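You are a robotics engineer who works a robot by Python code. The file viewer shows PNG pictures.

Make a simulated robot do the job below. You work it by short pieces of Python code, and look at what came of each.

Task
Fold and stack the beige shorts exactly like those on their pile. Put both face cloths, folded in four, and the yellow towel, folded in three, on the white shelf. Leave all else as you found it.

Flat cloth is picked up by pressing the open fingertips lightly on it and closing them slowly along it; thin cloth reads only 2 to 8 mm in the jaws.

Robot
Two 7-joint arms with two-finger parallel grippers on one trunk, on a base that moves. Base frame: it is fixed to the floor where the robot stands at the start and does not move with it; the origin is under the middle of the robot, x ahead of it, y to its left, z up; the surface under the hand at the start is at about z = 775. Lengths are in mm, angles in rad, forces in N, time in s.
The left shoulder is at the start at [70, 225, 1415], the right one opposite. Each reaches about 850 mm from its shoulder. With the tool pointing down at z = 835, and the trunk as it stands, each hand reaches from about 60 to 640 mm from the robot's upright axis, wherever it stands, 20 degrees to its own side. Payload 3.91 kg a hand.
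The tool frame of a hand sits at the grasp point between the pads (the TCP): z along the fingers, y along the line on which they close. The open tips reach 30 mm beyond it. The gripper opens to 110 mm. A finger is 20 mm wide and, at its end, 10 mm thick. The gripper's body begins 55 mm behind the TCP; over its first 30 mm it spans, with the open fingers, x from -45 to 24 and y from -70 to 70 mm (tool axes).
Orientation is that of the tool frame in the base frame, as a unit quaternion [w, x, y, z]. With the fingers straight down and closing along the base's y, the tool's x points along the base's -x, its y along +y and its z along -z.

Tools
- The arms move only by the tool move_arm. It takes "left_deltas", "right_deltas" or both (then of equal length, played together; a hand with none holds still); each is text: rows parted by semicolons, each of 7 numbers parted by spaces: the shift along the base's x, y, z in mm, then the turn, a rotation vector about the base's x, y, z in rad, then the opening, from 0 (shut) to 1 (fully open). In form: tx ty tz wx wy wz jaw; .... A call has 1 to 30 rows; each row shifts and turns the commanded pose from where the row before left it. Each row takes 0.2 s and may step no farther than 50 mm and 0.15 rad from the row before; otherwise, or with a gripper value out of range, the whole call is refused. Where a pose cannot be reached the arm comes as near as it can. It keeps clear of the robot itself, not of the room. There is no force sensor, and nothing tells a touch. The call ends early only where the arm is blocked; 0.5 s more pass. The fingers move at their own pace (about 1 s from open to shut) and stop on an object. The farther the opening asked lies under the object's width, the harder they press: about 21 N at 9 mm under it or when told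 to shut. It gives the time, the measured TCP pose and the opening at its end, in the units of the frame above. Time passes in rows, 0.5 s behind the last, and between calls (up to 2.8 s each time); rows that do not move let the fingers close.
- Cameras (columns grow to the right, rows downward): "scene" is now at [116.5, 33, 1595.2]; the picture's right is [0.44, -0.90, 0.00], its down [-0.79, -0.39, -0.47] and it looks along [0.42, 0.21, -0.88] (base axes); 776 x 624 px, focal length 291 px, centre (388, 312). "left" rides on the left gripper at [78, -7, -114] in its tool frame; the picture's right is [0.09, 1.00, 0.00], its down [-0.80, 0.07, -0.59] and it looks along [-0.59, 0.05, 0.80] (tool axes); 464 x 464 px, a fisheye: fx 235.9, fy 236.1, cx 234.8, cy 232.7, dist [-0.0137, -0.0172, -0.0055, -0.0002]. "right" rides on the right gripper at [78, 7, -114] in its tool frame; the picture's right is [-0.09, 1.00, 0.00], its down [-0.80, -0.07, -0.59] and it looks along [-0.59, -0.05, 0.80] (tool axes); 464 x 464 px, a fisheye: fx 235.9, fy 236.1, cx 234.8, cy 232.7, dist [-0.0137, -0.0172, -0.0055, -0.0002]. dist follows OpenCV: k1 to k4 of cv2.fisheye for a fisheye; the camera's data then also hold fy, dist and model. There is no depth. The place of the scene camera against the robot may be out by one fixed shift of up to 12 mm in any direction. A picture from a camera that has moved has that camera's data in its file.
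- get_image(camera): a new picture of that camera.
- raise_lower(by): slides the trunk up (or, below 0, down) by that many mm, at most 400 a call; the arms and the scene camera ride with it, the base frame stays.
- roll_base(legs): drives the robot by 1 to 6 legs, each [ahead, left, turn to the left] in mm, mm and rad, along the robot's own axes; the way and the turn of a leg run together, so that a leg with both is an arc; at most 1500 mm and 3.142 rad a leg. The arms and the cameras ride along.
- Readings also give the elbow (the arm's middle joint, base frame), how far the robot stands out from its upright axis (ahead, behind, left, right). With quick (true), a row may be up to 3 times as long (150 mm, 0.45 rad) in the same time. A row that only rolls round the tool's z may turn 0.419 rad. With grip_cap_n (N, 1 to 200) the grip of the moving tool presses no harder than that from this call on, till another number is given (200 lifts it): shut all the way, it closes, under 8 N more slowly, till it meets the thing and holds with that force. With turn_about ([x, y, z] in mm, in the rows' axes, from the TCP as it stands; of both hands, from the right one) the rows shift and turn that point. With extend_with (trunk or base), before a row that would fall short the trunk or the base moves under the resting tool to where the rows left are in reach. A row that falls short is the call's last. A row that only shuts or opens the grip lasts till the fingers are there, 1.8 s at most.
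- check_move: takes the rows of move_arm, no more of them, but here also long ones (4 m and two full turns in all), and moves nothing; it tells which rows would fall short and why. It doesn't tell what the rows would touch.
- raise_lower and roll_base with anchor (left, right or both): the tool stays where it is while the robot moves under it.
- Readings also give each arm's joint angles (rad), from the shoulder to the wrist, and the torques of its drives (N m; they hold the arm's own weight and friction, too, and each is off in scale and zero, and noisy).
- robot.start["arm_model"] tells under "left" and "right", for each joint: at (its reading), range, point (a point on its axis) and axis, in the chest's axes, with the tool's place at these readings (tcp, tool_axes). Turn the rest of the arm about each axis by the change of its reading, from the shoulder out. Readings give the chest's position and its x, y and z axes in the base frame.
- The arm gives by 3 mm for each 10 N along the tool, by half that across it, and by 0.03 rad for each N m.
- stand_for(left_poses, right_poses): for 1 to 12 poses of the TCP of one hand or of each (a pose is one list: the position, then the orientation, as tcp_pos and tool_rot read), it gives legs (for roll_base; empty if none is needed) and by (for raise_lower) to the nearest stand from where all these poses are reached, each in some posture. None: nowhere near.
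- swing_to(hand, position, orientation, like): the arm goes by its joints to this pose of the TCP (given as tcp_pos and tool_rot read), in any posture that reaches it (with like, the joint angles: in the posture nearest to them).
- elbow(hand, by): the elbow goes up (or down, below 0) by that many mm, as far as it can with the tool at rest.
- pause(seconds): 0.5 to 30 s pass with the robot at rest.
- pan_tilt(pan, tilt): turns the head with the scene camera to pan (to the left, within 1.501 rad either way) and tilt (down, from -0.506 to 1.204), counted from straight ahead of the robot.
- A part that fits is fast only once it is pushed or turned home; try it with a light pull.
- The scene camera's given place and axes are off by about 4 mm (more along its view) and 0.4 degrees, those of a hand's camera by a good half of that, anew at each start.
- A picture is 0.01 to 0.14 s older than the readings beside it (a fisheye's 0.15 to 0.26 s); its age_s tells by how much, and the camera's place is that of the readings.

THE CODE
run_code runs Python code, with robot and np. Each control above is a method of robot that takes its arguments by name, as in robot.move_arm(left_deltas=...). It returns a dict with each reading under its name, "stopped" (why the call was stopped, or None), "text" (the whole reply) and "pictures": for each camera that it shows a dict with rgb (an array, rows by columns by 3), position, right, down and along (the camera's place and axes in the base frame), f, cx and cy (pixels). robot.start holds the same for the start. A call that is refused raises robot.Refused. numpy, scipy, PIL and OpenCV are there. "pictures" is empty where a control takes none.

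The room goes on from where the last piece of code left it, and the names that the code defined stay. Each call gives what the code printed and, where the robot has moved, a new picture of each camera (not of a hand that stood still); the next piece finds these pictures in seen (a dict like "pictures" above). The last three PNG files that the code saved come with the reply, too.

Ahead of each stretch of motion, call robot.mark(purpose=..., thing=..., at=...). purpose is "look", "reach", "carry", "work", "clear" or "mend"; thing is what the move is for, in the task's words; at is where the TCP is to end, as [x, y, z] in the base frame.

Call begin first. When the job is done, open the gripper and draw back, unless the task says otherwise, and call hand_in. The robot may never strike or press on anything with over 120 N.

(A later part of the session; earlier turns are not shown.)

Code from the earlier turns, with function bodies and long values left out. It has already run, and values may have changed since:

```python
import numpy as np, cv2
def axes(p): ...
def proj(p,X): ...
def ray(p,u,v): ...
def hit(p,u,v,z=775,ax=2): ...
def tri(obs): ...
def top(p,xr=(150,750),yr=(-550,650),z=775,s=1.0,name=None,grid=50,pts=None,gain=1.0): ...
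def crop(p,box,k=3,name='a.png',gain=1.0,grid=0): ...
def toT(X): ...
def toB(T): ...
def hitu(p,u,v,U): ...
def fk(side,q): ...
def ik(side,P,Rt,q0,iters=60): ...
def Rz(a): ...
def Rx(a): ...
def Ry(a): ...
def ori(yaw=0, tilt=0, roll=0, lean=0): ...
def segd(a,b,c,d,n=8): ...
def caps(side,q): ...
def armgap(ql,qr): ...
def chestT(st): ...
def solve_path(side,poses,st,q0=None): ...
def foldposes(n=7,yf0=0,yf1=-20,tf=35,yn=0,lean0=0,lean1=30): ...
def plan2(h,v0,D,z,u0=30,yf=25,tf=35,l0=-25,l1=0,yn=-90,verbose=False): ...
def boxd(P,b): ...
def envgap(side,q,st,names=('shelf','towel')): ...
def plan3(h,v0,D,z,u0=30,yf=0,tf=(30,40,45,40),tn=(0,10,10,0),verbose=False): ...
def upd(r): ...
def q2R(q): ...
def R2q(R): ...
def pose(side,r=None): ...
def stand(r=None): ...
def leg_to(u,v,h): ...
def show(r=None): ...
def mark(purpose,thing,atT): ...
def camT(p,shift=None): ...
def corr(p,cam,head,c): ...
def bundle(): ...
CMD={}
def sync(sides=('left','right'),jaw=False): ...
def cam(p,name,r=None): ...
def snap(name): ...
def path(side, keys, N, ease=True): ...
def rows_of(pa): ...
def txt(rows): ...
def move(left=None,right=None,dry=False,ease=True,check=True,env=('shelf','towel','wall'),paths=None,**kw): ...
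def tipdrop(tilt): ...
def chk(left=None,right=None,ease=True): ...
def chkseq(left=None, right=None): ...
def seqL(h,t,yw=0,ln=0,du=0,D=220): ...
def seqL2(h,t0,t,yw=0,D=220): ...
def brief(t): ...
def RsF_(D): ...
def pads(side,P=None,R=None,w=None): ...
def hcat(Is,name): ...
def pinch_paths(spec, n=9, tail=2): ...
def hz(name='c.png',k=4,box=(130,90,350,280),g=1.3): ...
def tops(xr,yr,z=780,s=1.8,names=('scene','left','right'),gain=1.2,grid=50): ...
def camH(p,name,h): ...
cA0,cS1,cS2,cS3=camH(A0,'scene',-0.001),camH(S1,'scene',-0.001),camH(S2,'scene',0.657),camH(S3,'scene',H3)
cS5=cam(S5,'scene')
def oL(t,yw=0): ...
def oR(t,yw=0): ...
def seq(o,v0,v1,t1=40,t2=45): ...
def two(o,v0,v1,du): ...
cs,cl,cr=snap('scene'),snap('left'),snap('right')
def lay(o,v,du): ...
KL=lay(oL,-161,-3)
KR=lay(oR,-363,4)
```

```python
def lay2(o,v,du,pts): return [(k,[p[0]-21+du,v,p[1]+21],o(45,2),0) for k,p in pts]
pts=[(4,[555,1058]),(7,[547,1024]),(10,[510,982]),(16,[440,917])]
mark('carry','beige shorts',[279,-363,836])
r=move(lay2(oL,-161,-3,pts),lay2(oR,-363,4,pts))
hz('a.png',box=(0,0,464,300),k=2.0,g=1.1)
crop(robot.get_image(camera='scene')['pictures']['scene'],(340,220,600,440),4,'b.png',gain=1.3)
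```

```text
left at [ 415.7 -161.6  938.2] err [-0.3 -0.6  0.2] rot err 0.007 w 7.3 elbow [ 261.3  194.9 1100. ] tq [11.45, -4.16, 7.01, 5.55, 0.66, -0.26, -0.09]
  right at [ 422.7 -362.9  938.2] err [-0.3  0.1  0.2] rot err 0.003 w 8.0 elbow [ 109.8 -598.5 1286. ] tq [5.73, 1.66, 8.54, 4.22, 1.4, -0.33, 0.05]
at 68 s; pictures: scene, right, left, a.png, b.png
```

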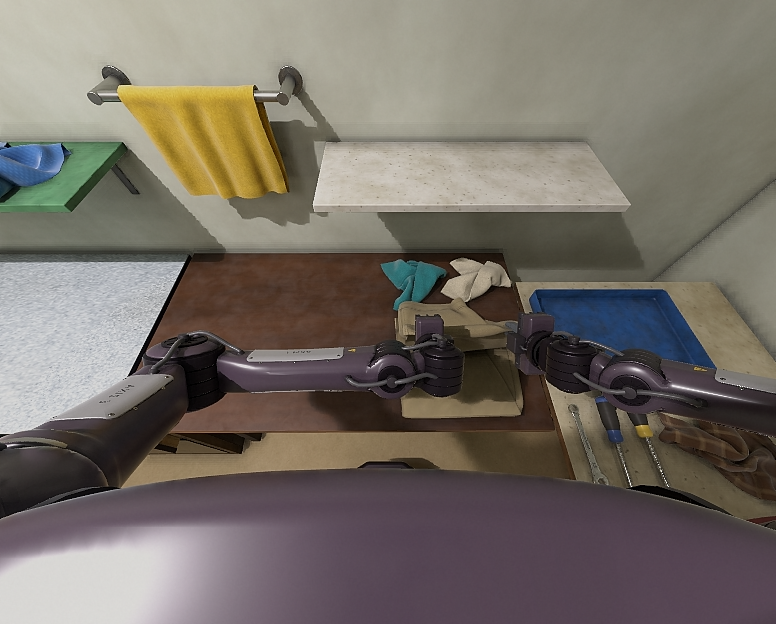

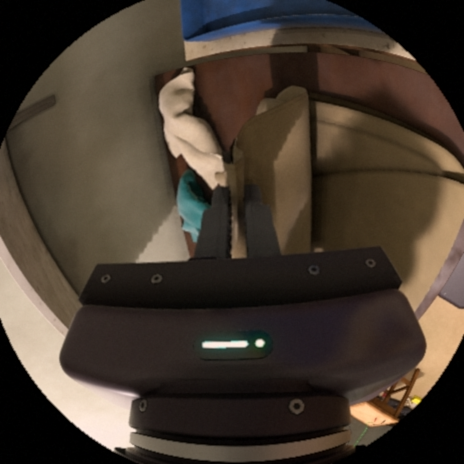

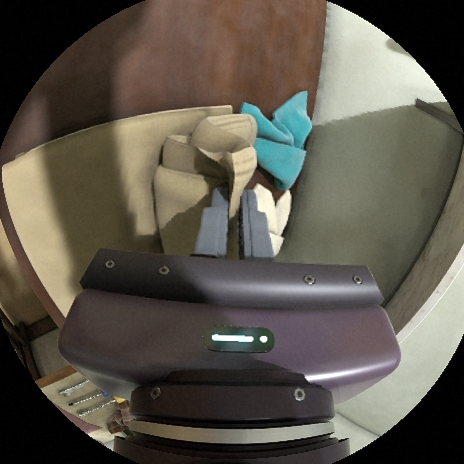

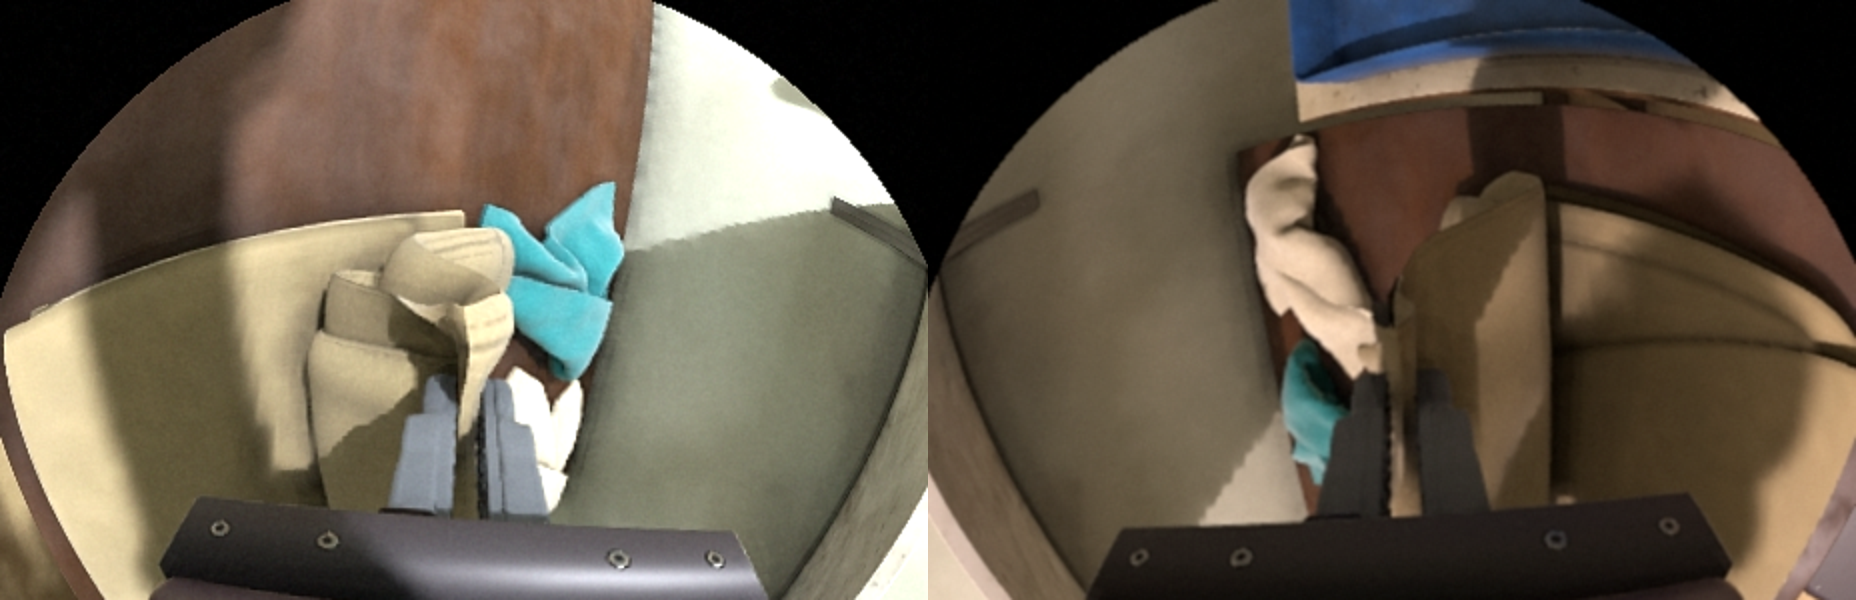

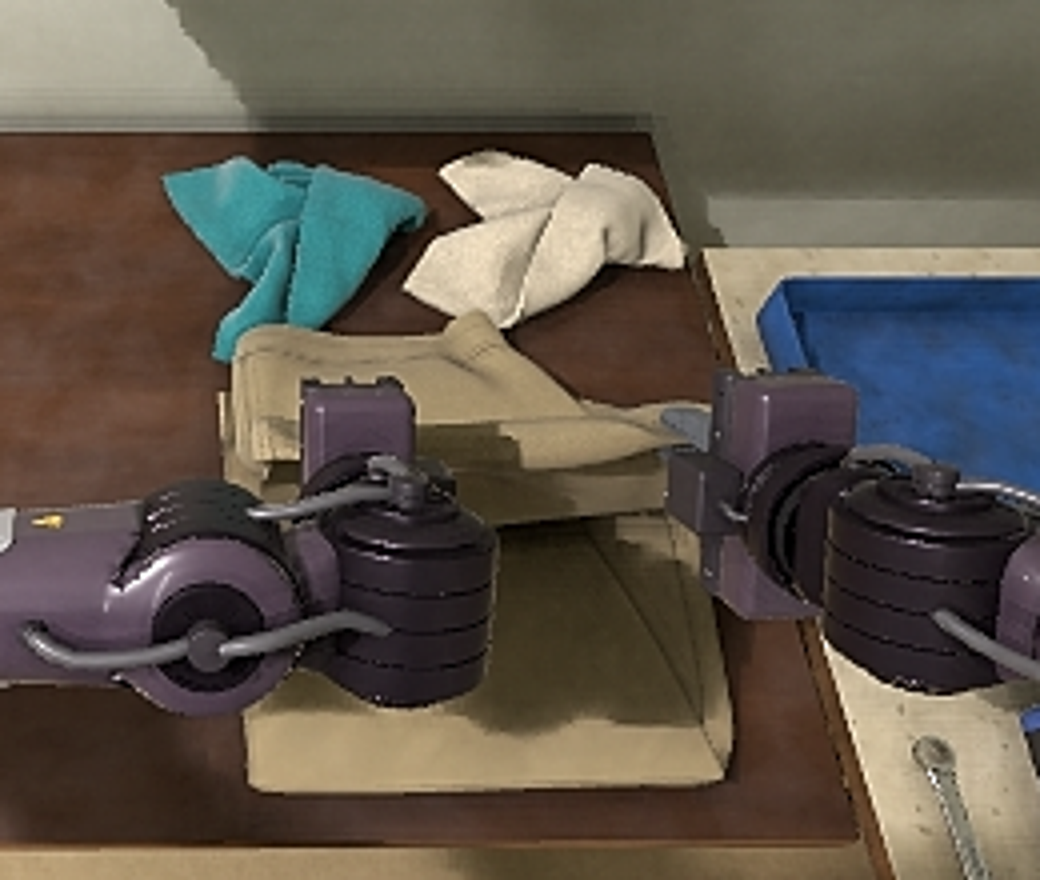

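```python
pts=[(7,[372,860]),(14,[308,820])]
r=move(lay2(oL,-156,-3,pts),lay2(oR,-358,4,pts))
hz('d.png',box=(0,0,464,300),k=2.0,g=1.1)
top(snap('scene'),xr=(230,680),yr=(-480,-50),z=802,s=2.4,name='a.png',gain=1.3,grid=20,pts=[(546,-105),(549,-300),(274,-122),(281,-395),(484,-403)])
top(snap('left'),xr=(230,680),yr=(-300,-50),z=802,s=2.4,name='b.png',grid=20,pts=[(546,-105),(549,-300),(274,-122),(281,-395),(484,-403)])
```

```text
left at [ 283.8 -155.9  842. ] err [-0.2  0.1  1. ] rot err 0.004 w 7.3 elbow [ 267.7  156.6 1102. ] tq [7.47, -4.57, 4.65, 5.56, 0.52, -0.25, -0.04]
  right at [ 291.  -357.5  841.7] err [-0.   0.5  0.7] rot err 0.004 w 8.0 elbow [ 106.4 -586.8 1222. ] tq [2.49, 6.24, 3.01, 6.15, 0.95, 0.07, 0.06]
at 72 s; pictures: scene, right, left, d.png, a.png, b.png
```

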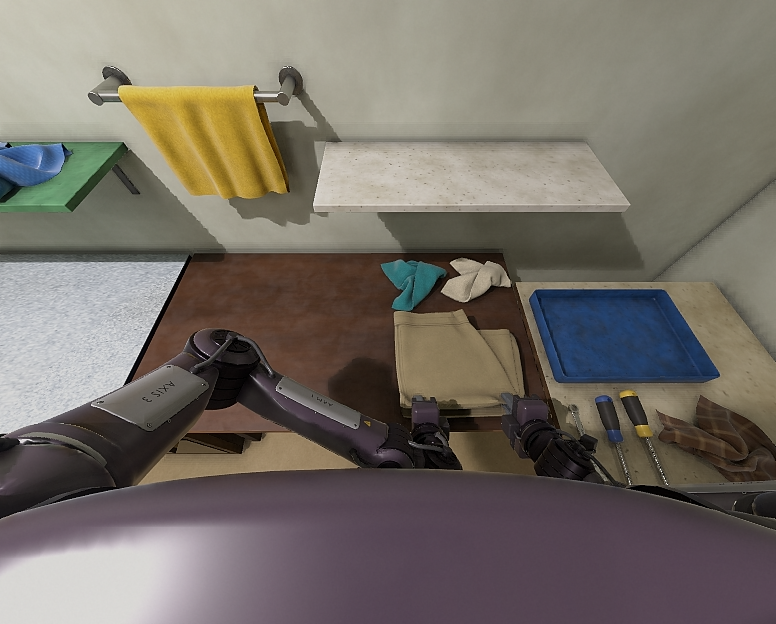

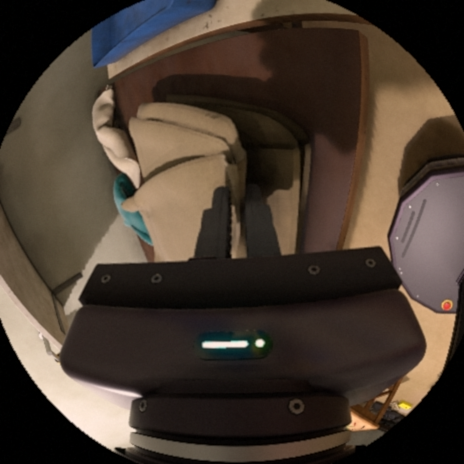

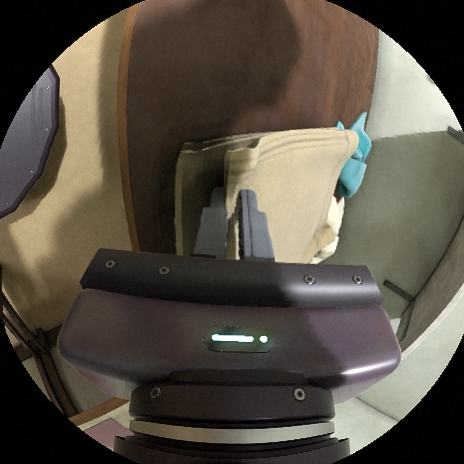

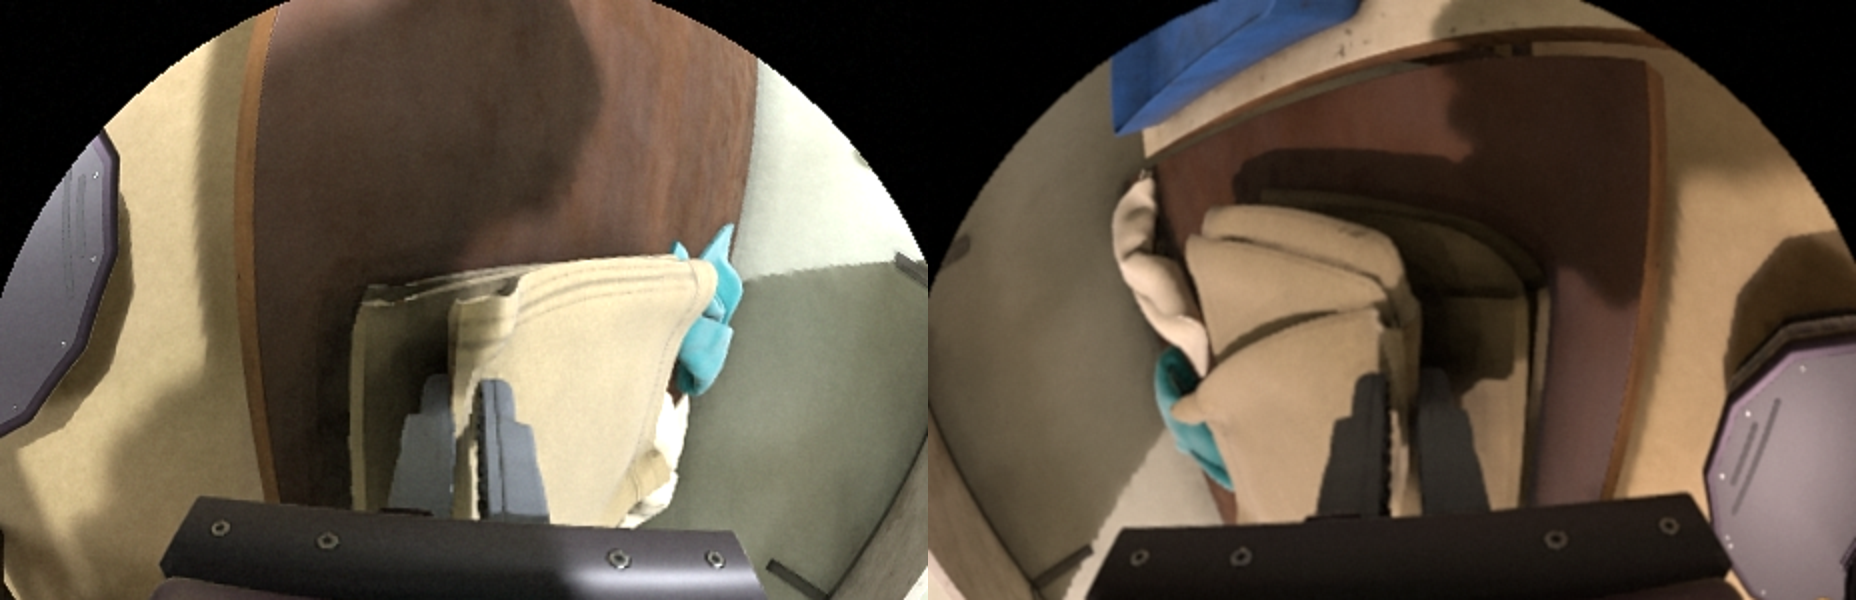

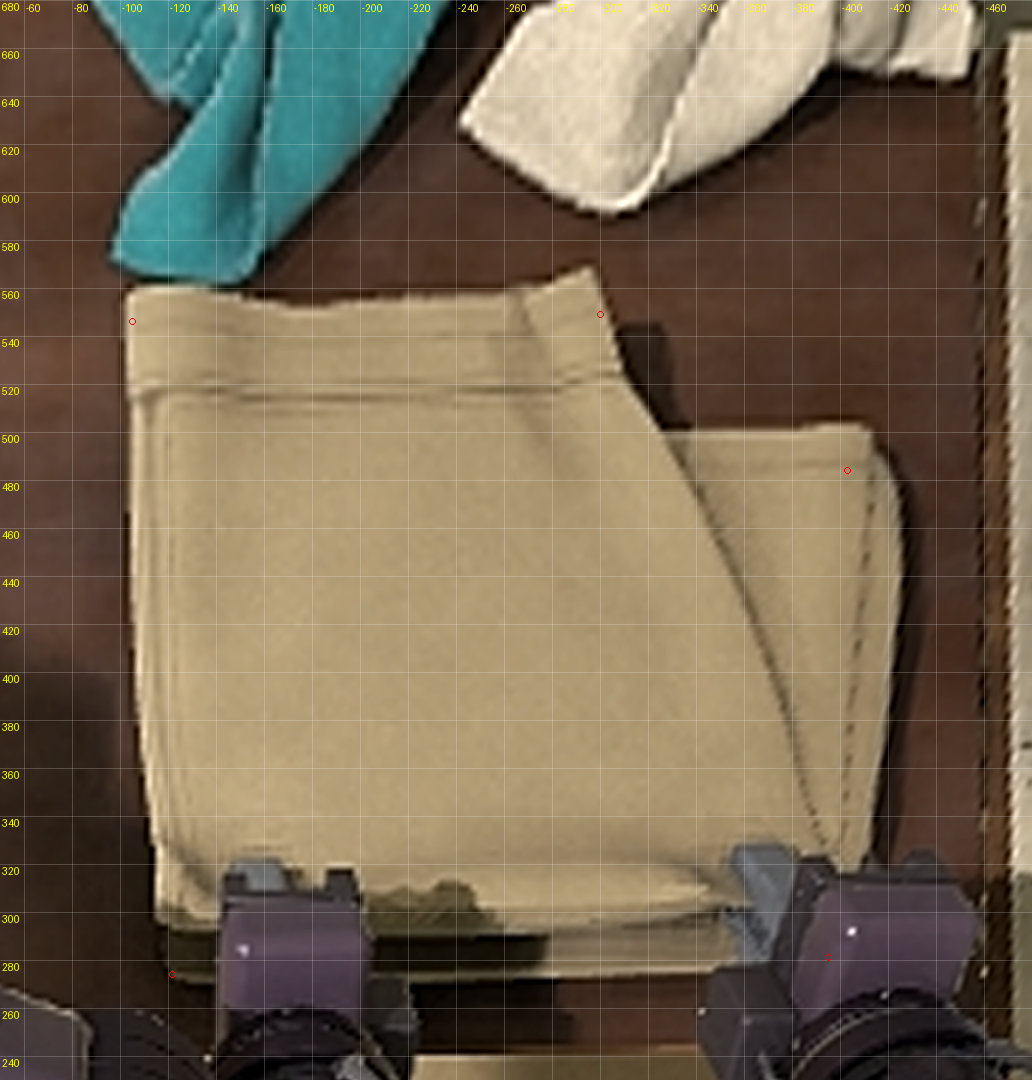

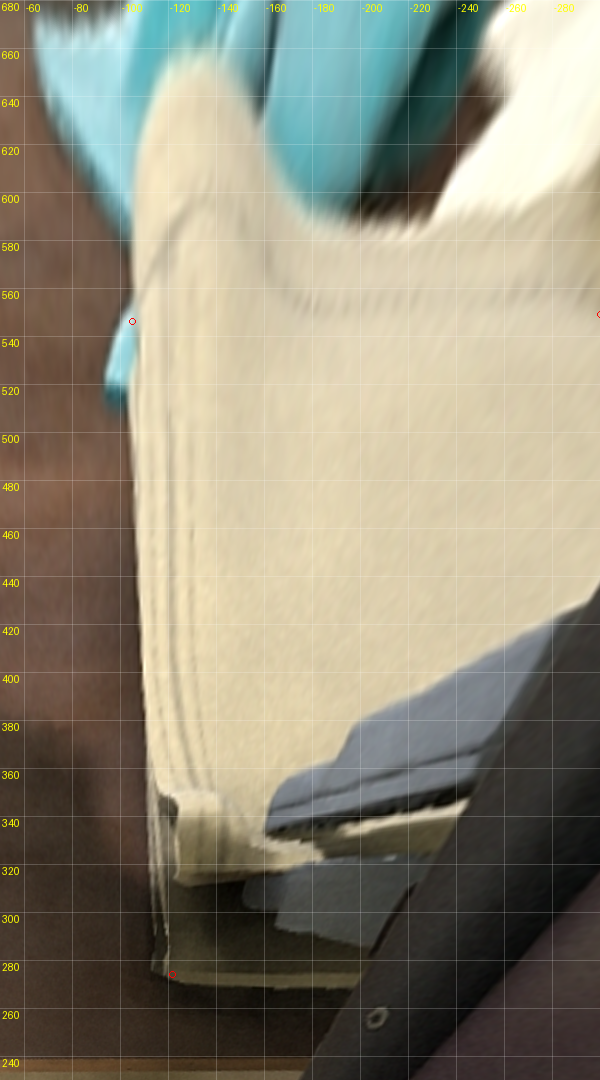

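```python
def rel(side):
    P,R,w=CMD[side]; P=np.array(P)
    return [(3,P+[-11,-1,-3],R,0),(4,P+[-11,-1,-3],R,0),(7,P+[-11,-1,-1],R,26),(8,P+[-12,-1,-1],R,28),(14,P+[-62,-1,30],R,45)]
mark('clear','beige shorts',CMD['right'][0]+[-62,0,30])
r=move(rel('left'),rel('right'))
hz('d.png',box=(0,0,464,300),k=2.0,g=1.1)
PP=[(546,-105),(549,-300),(274,-122),(281,-395),(484,-403)]
top(snap('scene'),xr=(230,680),yr=(-480,-50),z=806,s=2.4,name='a.png',gain=1.3,grid=20,pts=PP)
```

```text
left at [ 221.2 -156.3  871.5] err [-0.8  0.7  0.5] rot err 0.007 w 44.8 elbow [ 269.5  134.1 1103. ] tq [6.67, -4.87, 5.47, 5.82, 0.45, -0.4, -0.06]
  right at [ 228.9 -359.4  871.8] err [-0.1 -0.4  0.8] rot err 0.007 w 45.1 elbow [  83.2 -593.5 1234. ] tq [0.99, 6.49, 1.93, 6.5, 1.05, 0.7, 0.12]
at 75 s; pictures: scene, right, left, d.png, a.png
```

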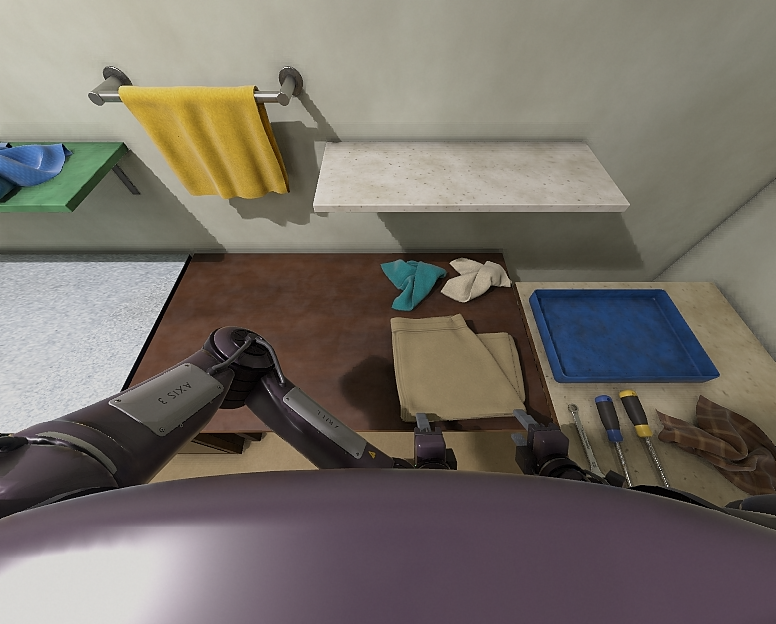

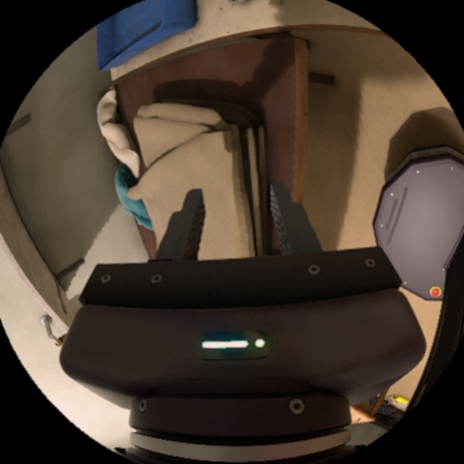

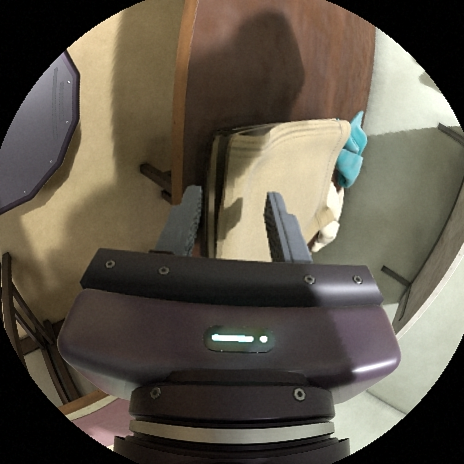

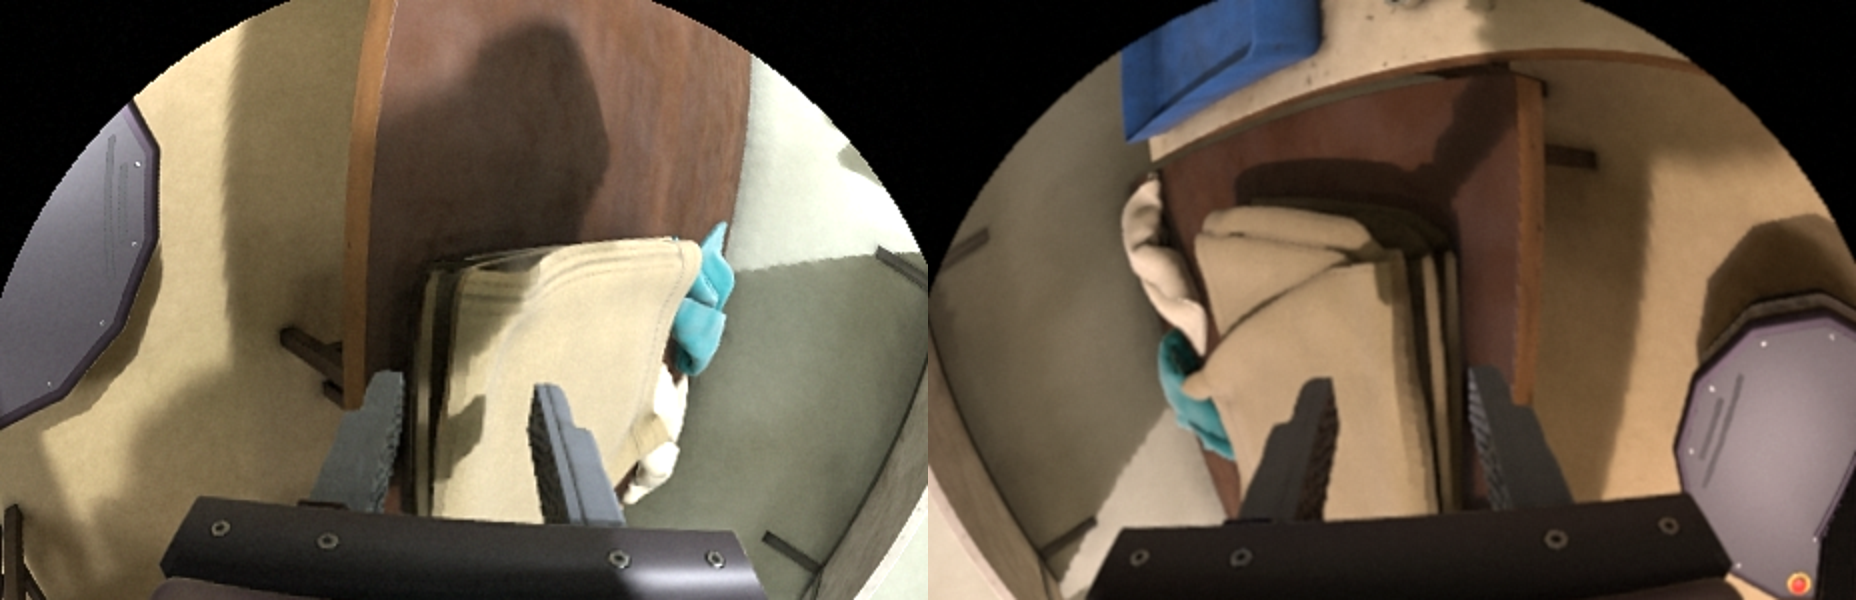

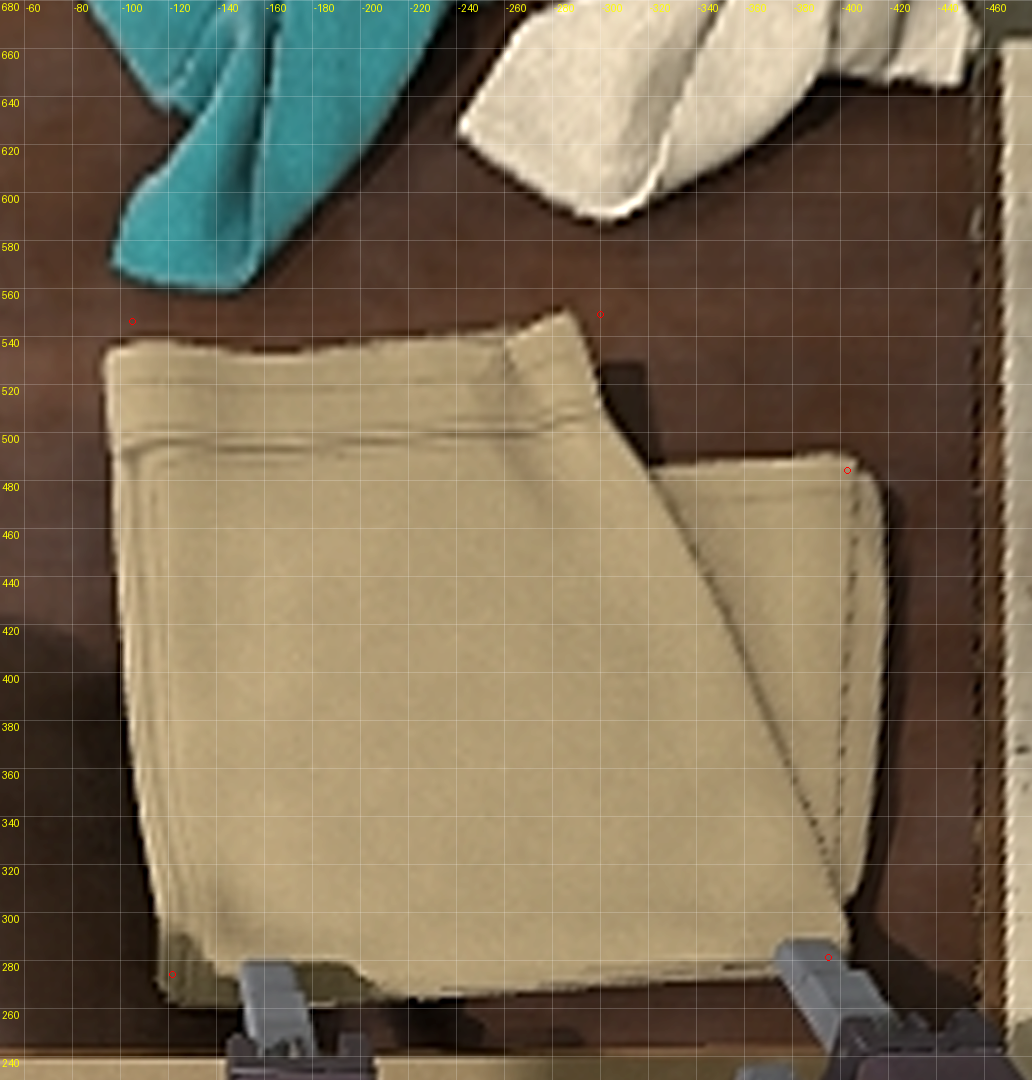

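```python
cs,cl,cr=snap('scene'),snap('left'),snap('right')
a=top(cl,xr=(230,400),yr=(-260,-80),z=787,s=4.5,grid=10,gain=1.5); b=top(cr,xr=(230,400),yr=(-460,-280),z=787,s=4.5,grid=10,gain=2); hcat([a,b],'a.png')
hcat([crop(cl,(180,100,370,260),4.6,None,gain=1.4),crop(cr,(110,80,300,240),4.6,None,gain=2)],'b.png')
a=top(cS5,xr=(230,600),yr=(-460,-70),z=795,s=2.2,grid=20,gain=1.3); b=top(cs,xr=(230,600),yr=(-460,-70),z=795,s=2.2,grid=20,gain=1.3); hcat([a,b],'d.png')
```

```text
at 75 s; pictures: a.png, b.png, d.png
```

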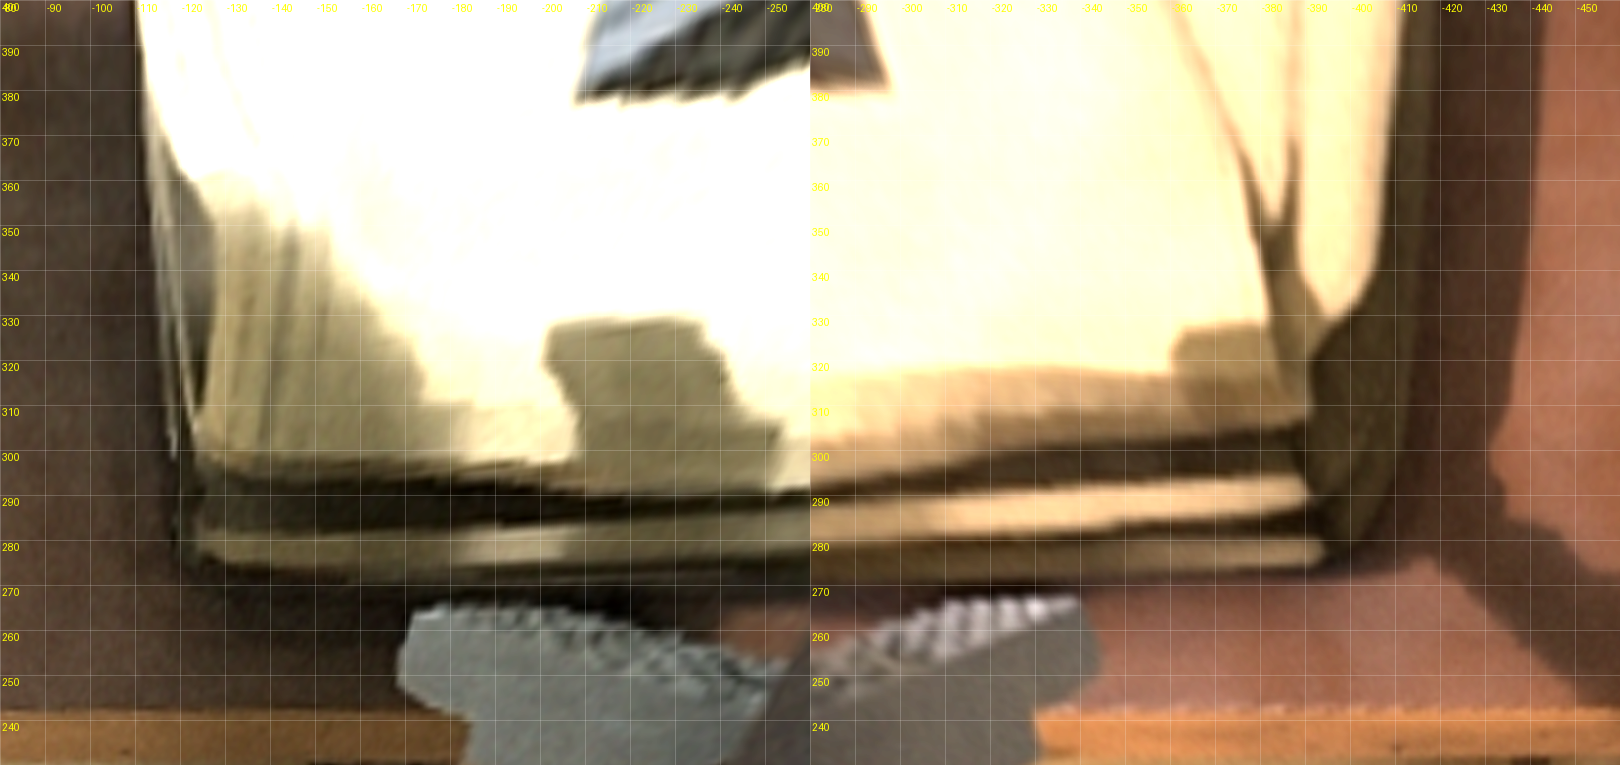

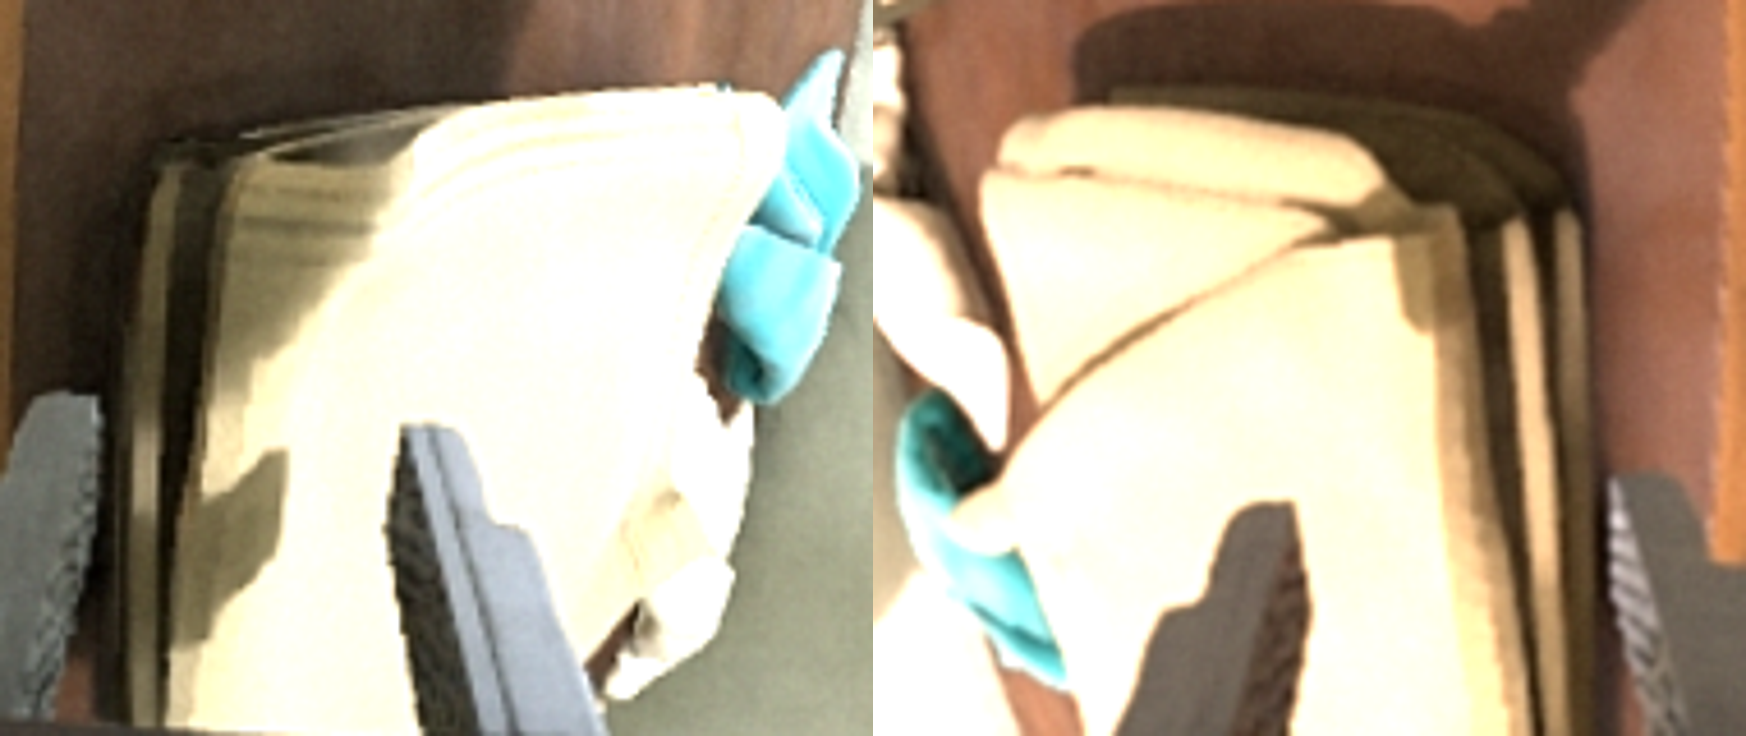

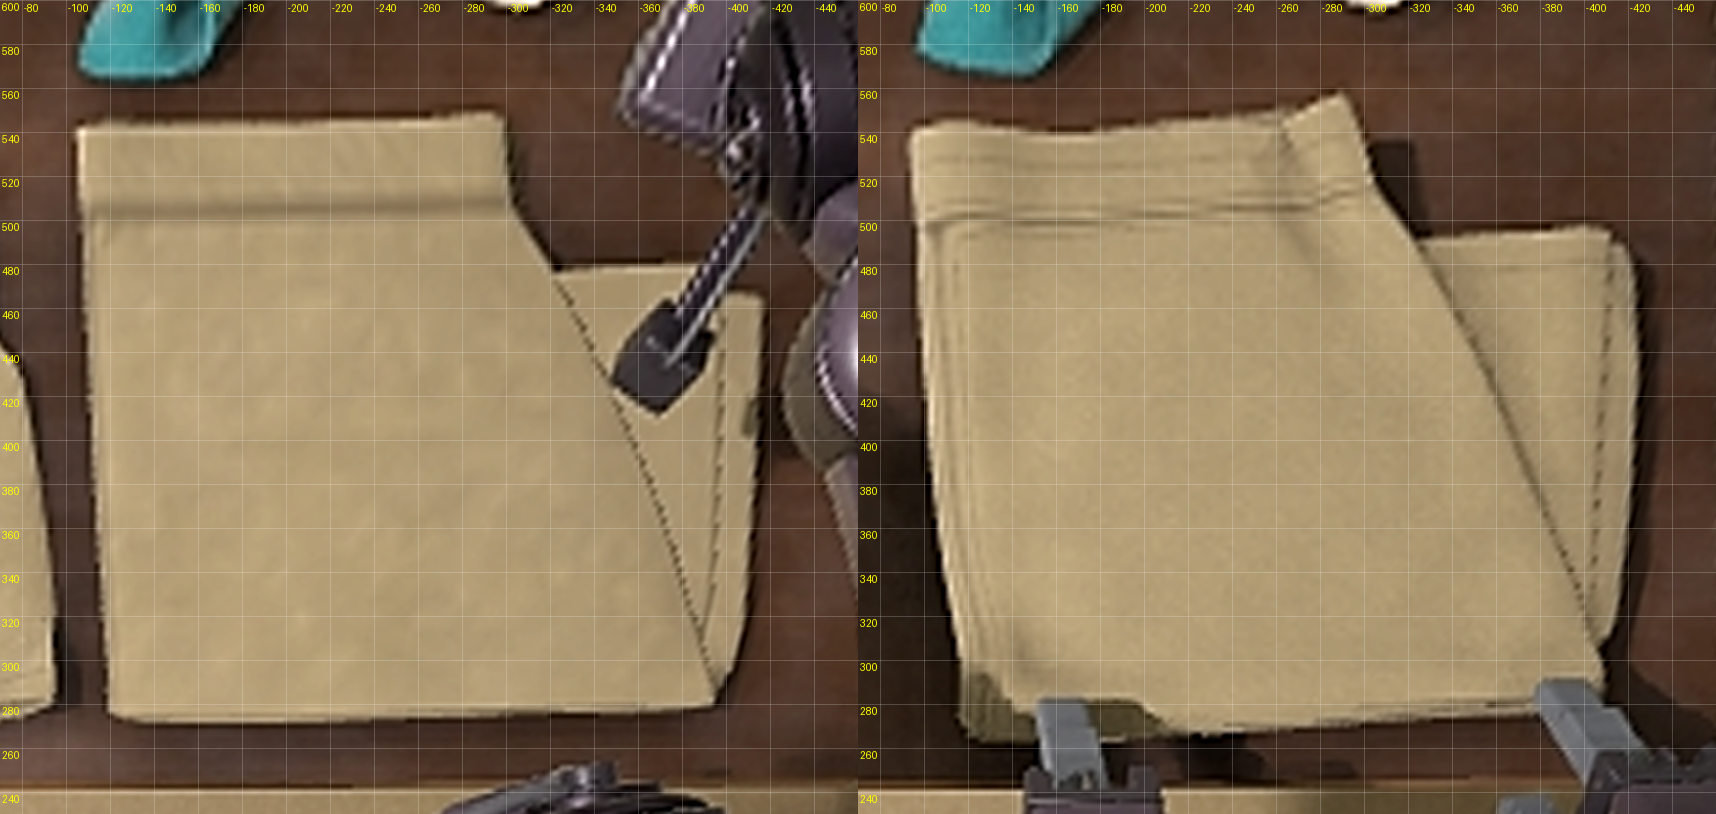

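```python
crop(cs,(370,245,520,320),9,'a.png',gain=1.5,grid=10)
def evalstand(st,Ls,Rs,names=('shelf','towel')):
    a=solve_path('left',Ls,st); b=solve_path('right',Rs,st)
    return [(round(x[1]),round(y[1]),round(armgap(x[0],y[0])),min(envgap('left',x[0],st,names)+envgap('right',y[0],st,names))) for x,y in zip(a,b)]
Ls=[([745,-70,806],ori(-23,38)),([660,130,900],ori(-5,45)),([550,230,1095],ori(10,45)),([620,150,925],ori(5,35)),([545,225,812],ori(0,10))]
Rs=[([590,-118,806],ori(35,20)),([520,-10,930],ori(50,30)),([385,65,1095],Ry(-.6)@ori(75,0)),([455,-15,925],Ry(-.3)@ori(85,0)),([380,60,812],ori(90,0))]
for st in [(70,-60,0,1310),(70,0,-8,1310),(60,40,-15,1310),(50,0,0,1250),(70,40,0,1250)]:
    print(st,evalstand(st,Ls,Rs))
```

```text
(70, -60, 0, 1310) [(0, 0, 48, 72), (0, 0, 76, 73), (0, 35, 44, 110), (0, 0, 84, 62), (0, 0, 59, 159)]
(70, 0, -8, 1310) [(0, 0, 48, 73), (0, 0, 76, 73), (0, 22, 83, 110), (0, 0, 89, 62), (0, 0, 72, 159)]
(60, 40, -15, 1310) [(0, 0, 48, 72), (0, 0, 76, 73), (0, 6, 81, 110), (0, 0, 89, 62), (0, 0, 78, 159)]
(50, 0, 0, 1250) [(0, 0, 48, 78), (0, 0, 76, 73), (0, 61, 101, 110), (0, 0, 89, 62), (0, 0, 73, 159)]
(70, 40, 0, 1250) [(0, 0, 48, 76), (0, 0, 76, 73), (0, 63, 114, 110), (0, 0, 89, 62), (0, 0, 87, 159)]
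at 75 s; pictures: a.png
```

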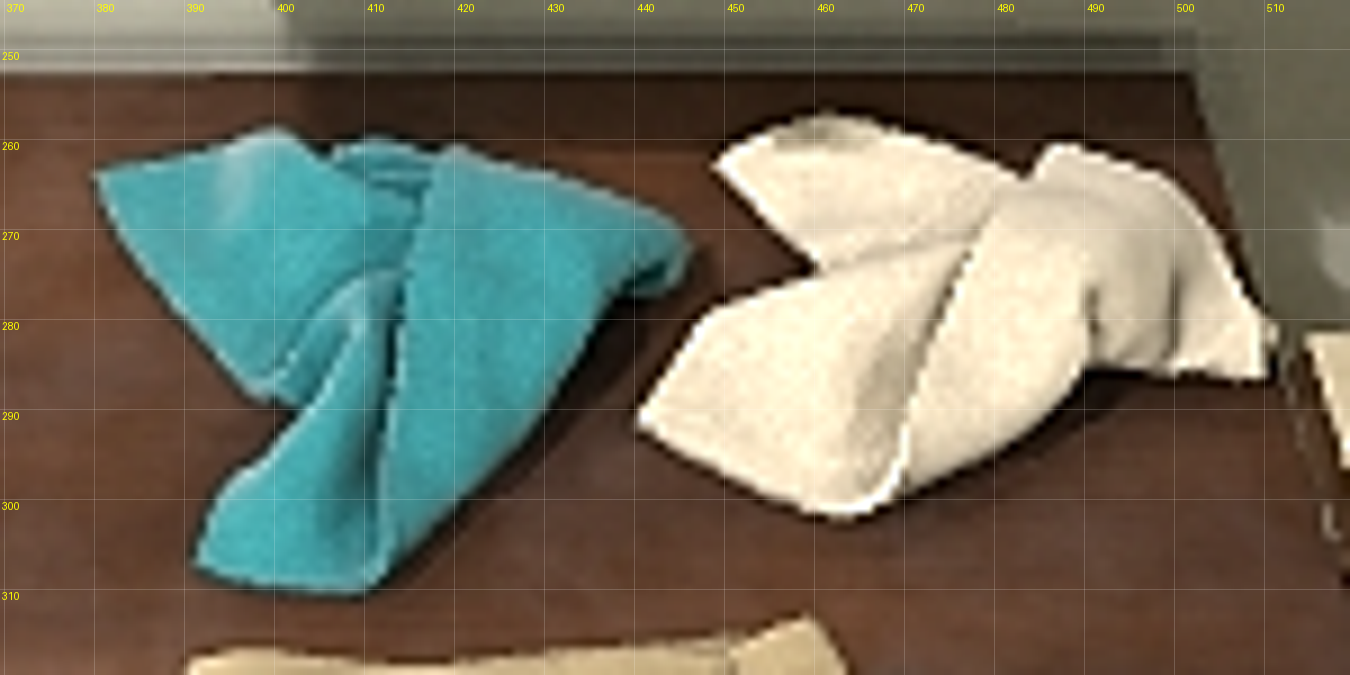

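```python
def relto(P,R,st_new):
    # pose that, after the base goes from the present stand to st_new, ends at P,R
    u,v,h,z=stand(); A=Rz(np.radians(h-st_new[2])); d=np.array([P[0]-st_new[0],P[1]-st_new[1],0.])
    return A@d+np.array([u,v,P[2]]), A@R
SN=(70,-5,-7)
Pl,Rl=relto([725,-60,880],ori(-23,38),SN); Pr,Rr_=relto([570,-118,885],ori(35,20),SN); print(Pl,Pr)
KL=[(5,[290,-135,915],None,None),(20,Pl,Rl,50)]
KR=[(5,[290,-330,915],None,None),(20,Pr,Rr_,50)]
move(KL,KR,dry=True)
```

```text
[641.8 -52.  880. ] [ 495.6 -129.6  885. ]
left max step 32.7 0.136 rows 20
right max step 25.9 0.109 rows 20
left ik err 0.5 env {'shelf': 45, 'towel': 182, 'wall': 153} q end [0.67, 0.2, -0.84, 1.11, -0.39, -0.81, 0.95]
right ik err 0.5 env {'shelf': 99, 'towel': 358, 'wall': 281} q end [0.22, -0.04, -0.16, 1.53, -1.02, -1.36, 0.46]
arm gap 44
every row is in reach
at 75 s; pictures: scene
```

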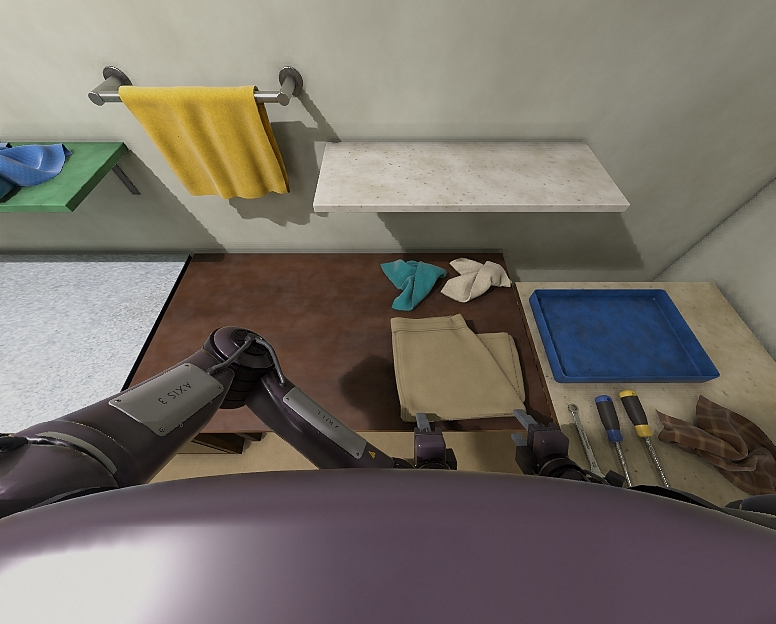

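```python
Pl,Rl=relto([725,-60,866],ori(-23,38),SN); Pr,Rr_=relto([570,-115,880],ori(35,20),SN)
KL=[(5,[290,-135,912],None,None),(20,Pl,Rl,50)]
KR=[(5,[290,-330,912],None,None),(20,Pr,Rr_,50)]
mark('reach','teal face cloth',[725,-60,866])
r=move(KL,KR)
r=upd(robot.roll_base(legs=[leg_to(*SN)])); sync(); show()
cs,cl,cr=snap('scene'),snap('left'),snap('right')
crop(cl,(60,20,400,280),4,'a.png',grid=20); crop(cr,(60,40,400,300),4,'b.png',grid=20)
```

```text
left at [641.3 -51.9 865.6] err [-0.5  0.1 -0.4] rot err 0.003 w 48.6 elbow [ 209.   149.1 1054. ] tq [15.65, -3.37, 2.32, 8.18, 0.5, 0.52, -0.02]
  right at [ 494.7 -125.9  880.4] err [-0.5  0.7  0.4] rot err 0.004 w 49.3 elbow [ 252.6 -425.5 1120. ] tq [12.59, 0.42, 9.41, 6.97, 0.63, 0.07, 0.1]
t 81.8 stopped None stand [  78.2   -9.2   -7.  1309.7]
  left [729.1 -65.5 865.9] z [0.57, -0.24, -0.79] y [0.39, 0.92, 0.0] w 48.6 elbow [ 326.3  190.4 1054. ] tq [15.13, -2.72, 2.36, 8.24, 0.54, 0.47, 0.0]
  right [ 573.8 -121.1  880.3] z [0.28, 0.2, -0.94] y [-0.57, 0.82, 0.0] w 49.3 elbow [ 294.6 -387.2 1119. ] tq [12.22, 0.57, 9.69, 6.71, 0.53, -0.05, 0.12]
at 82 s; pictures: scene, right, left, a.png, b.png
```

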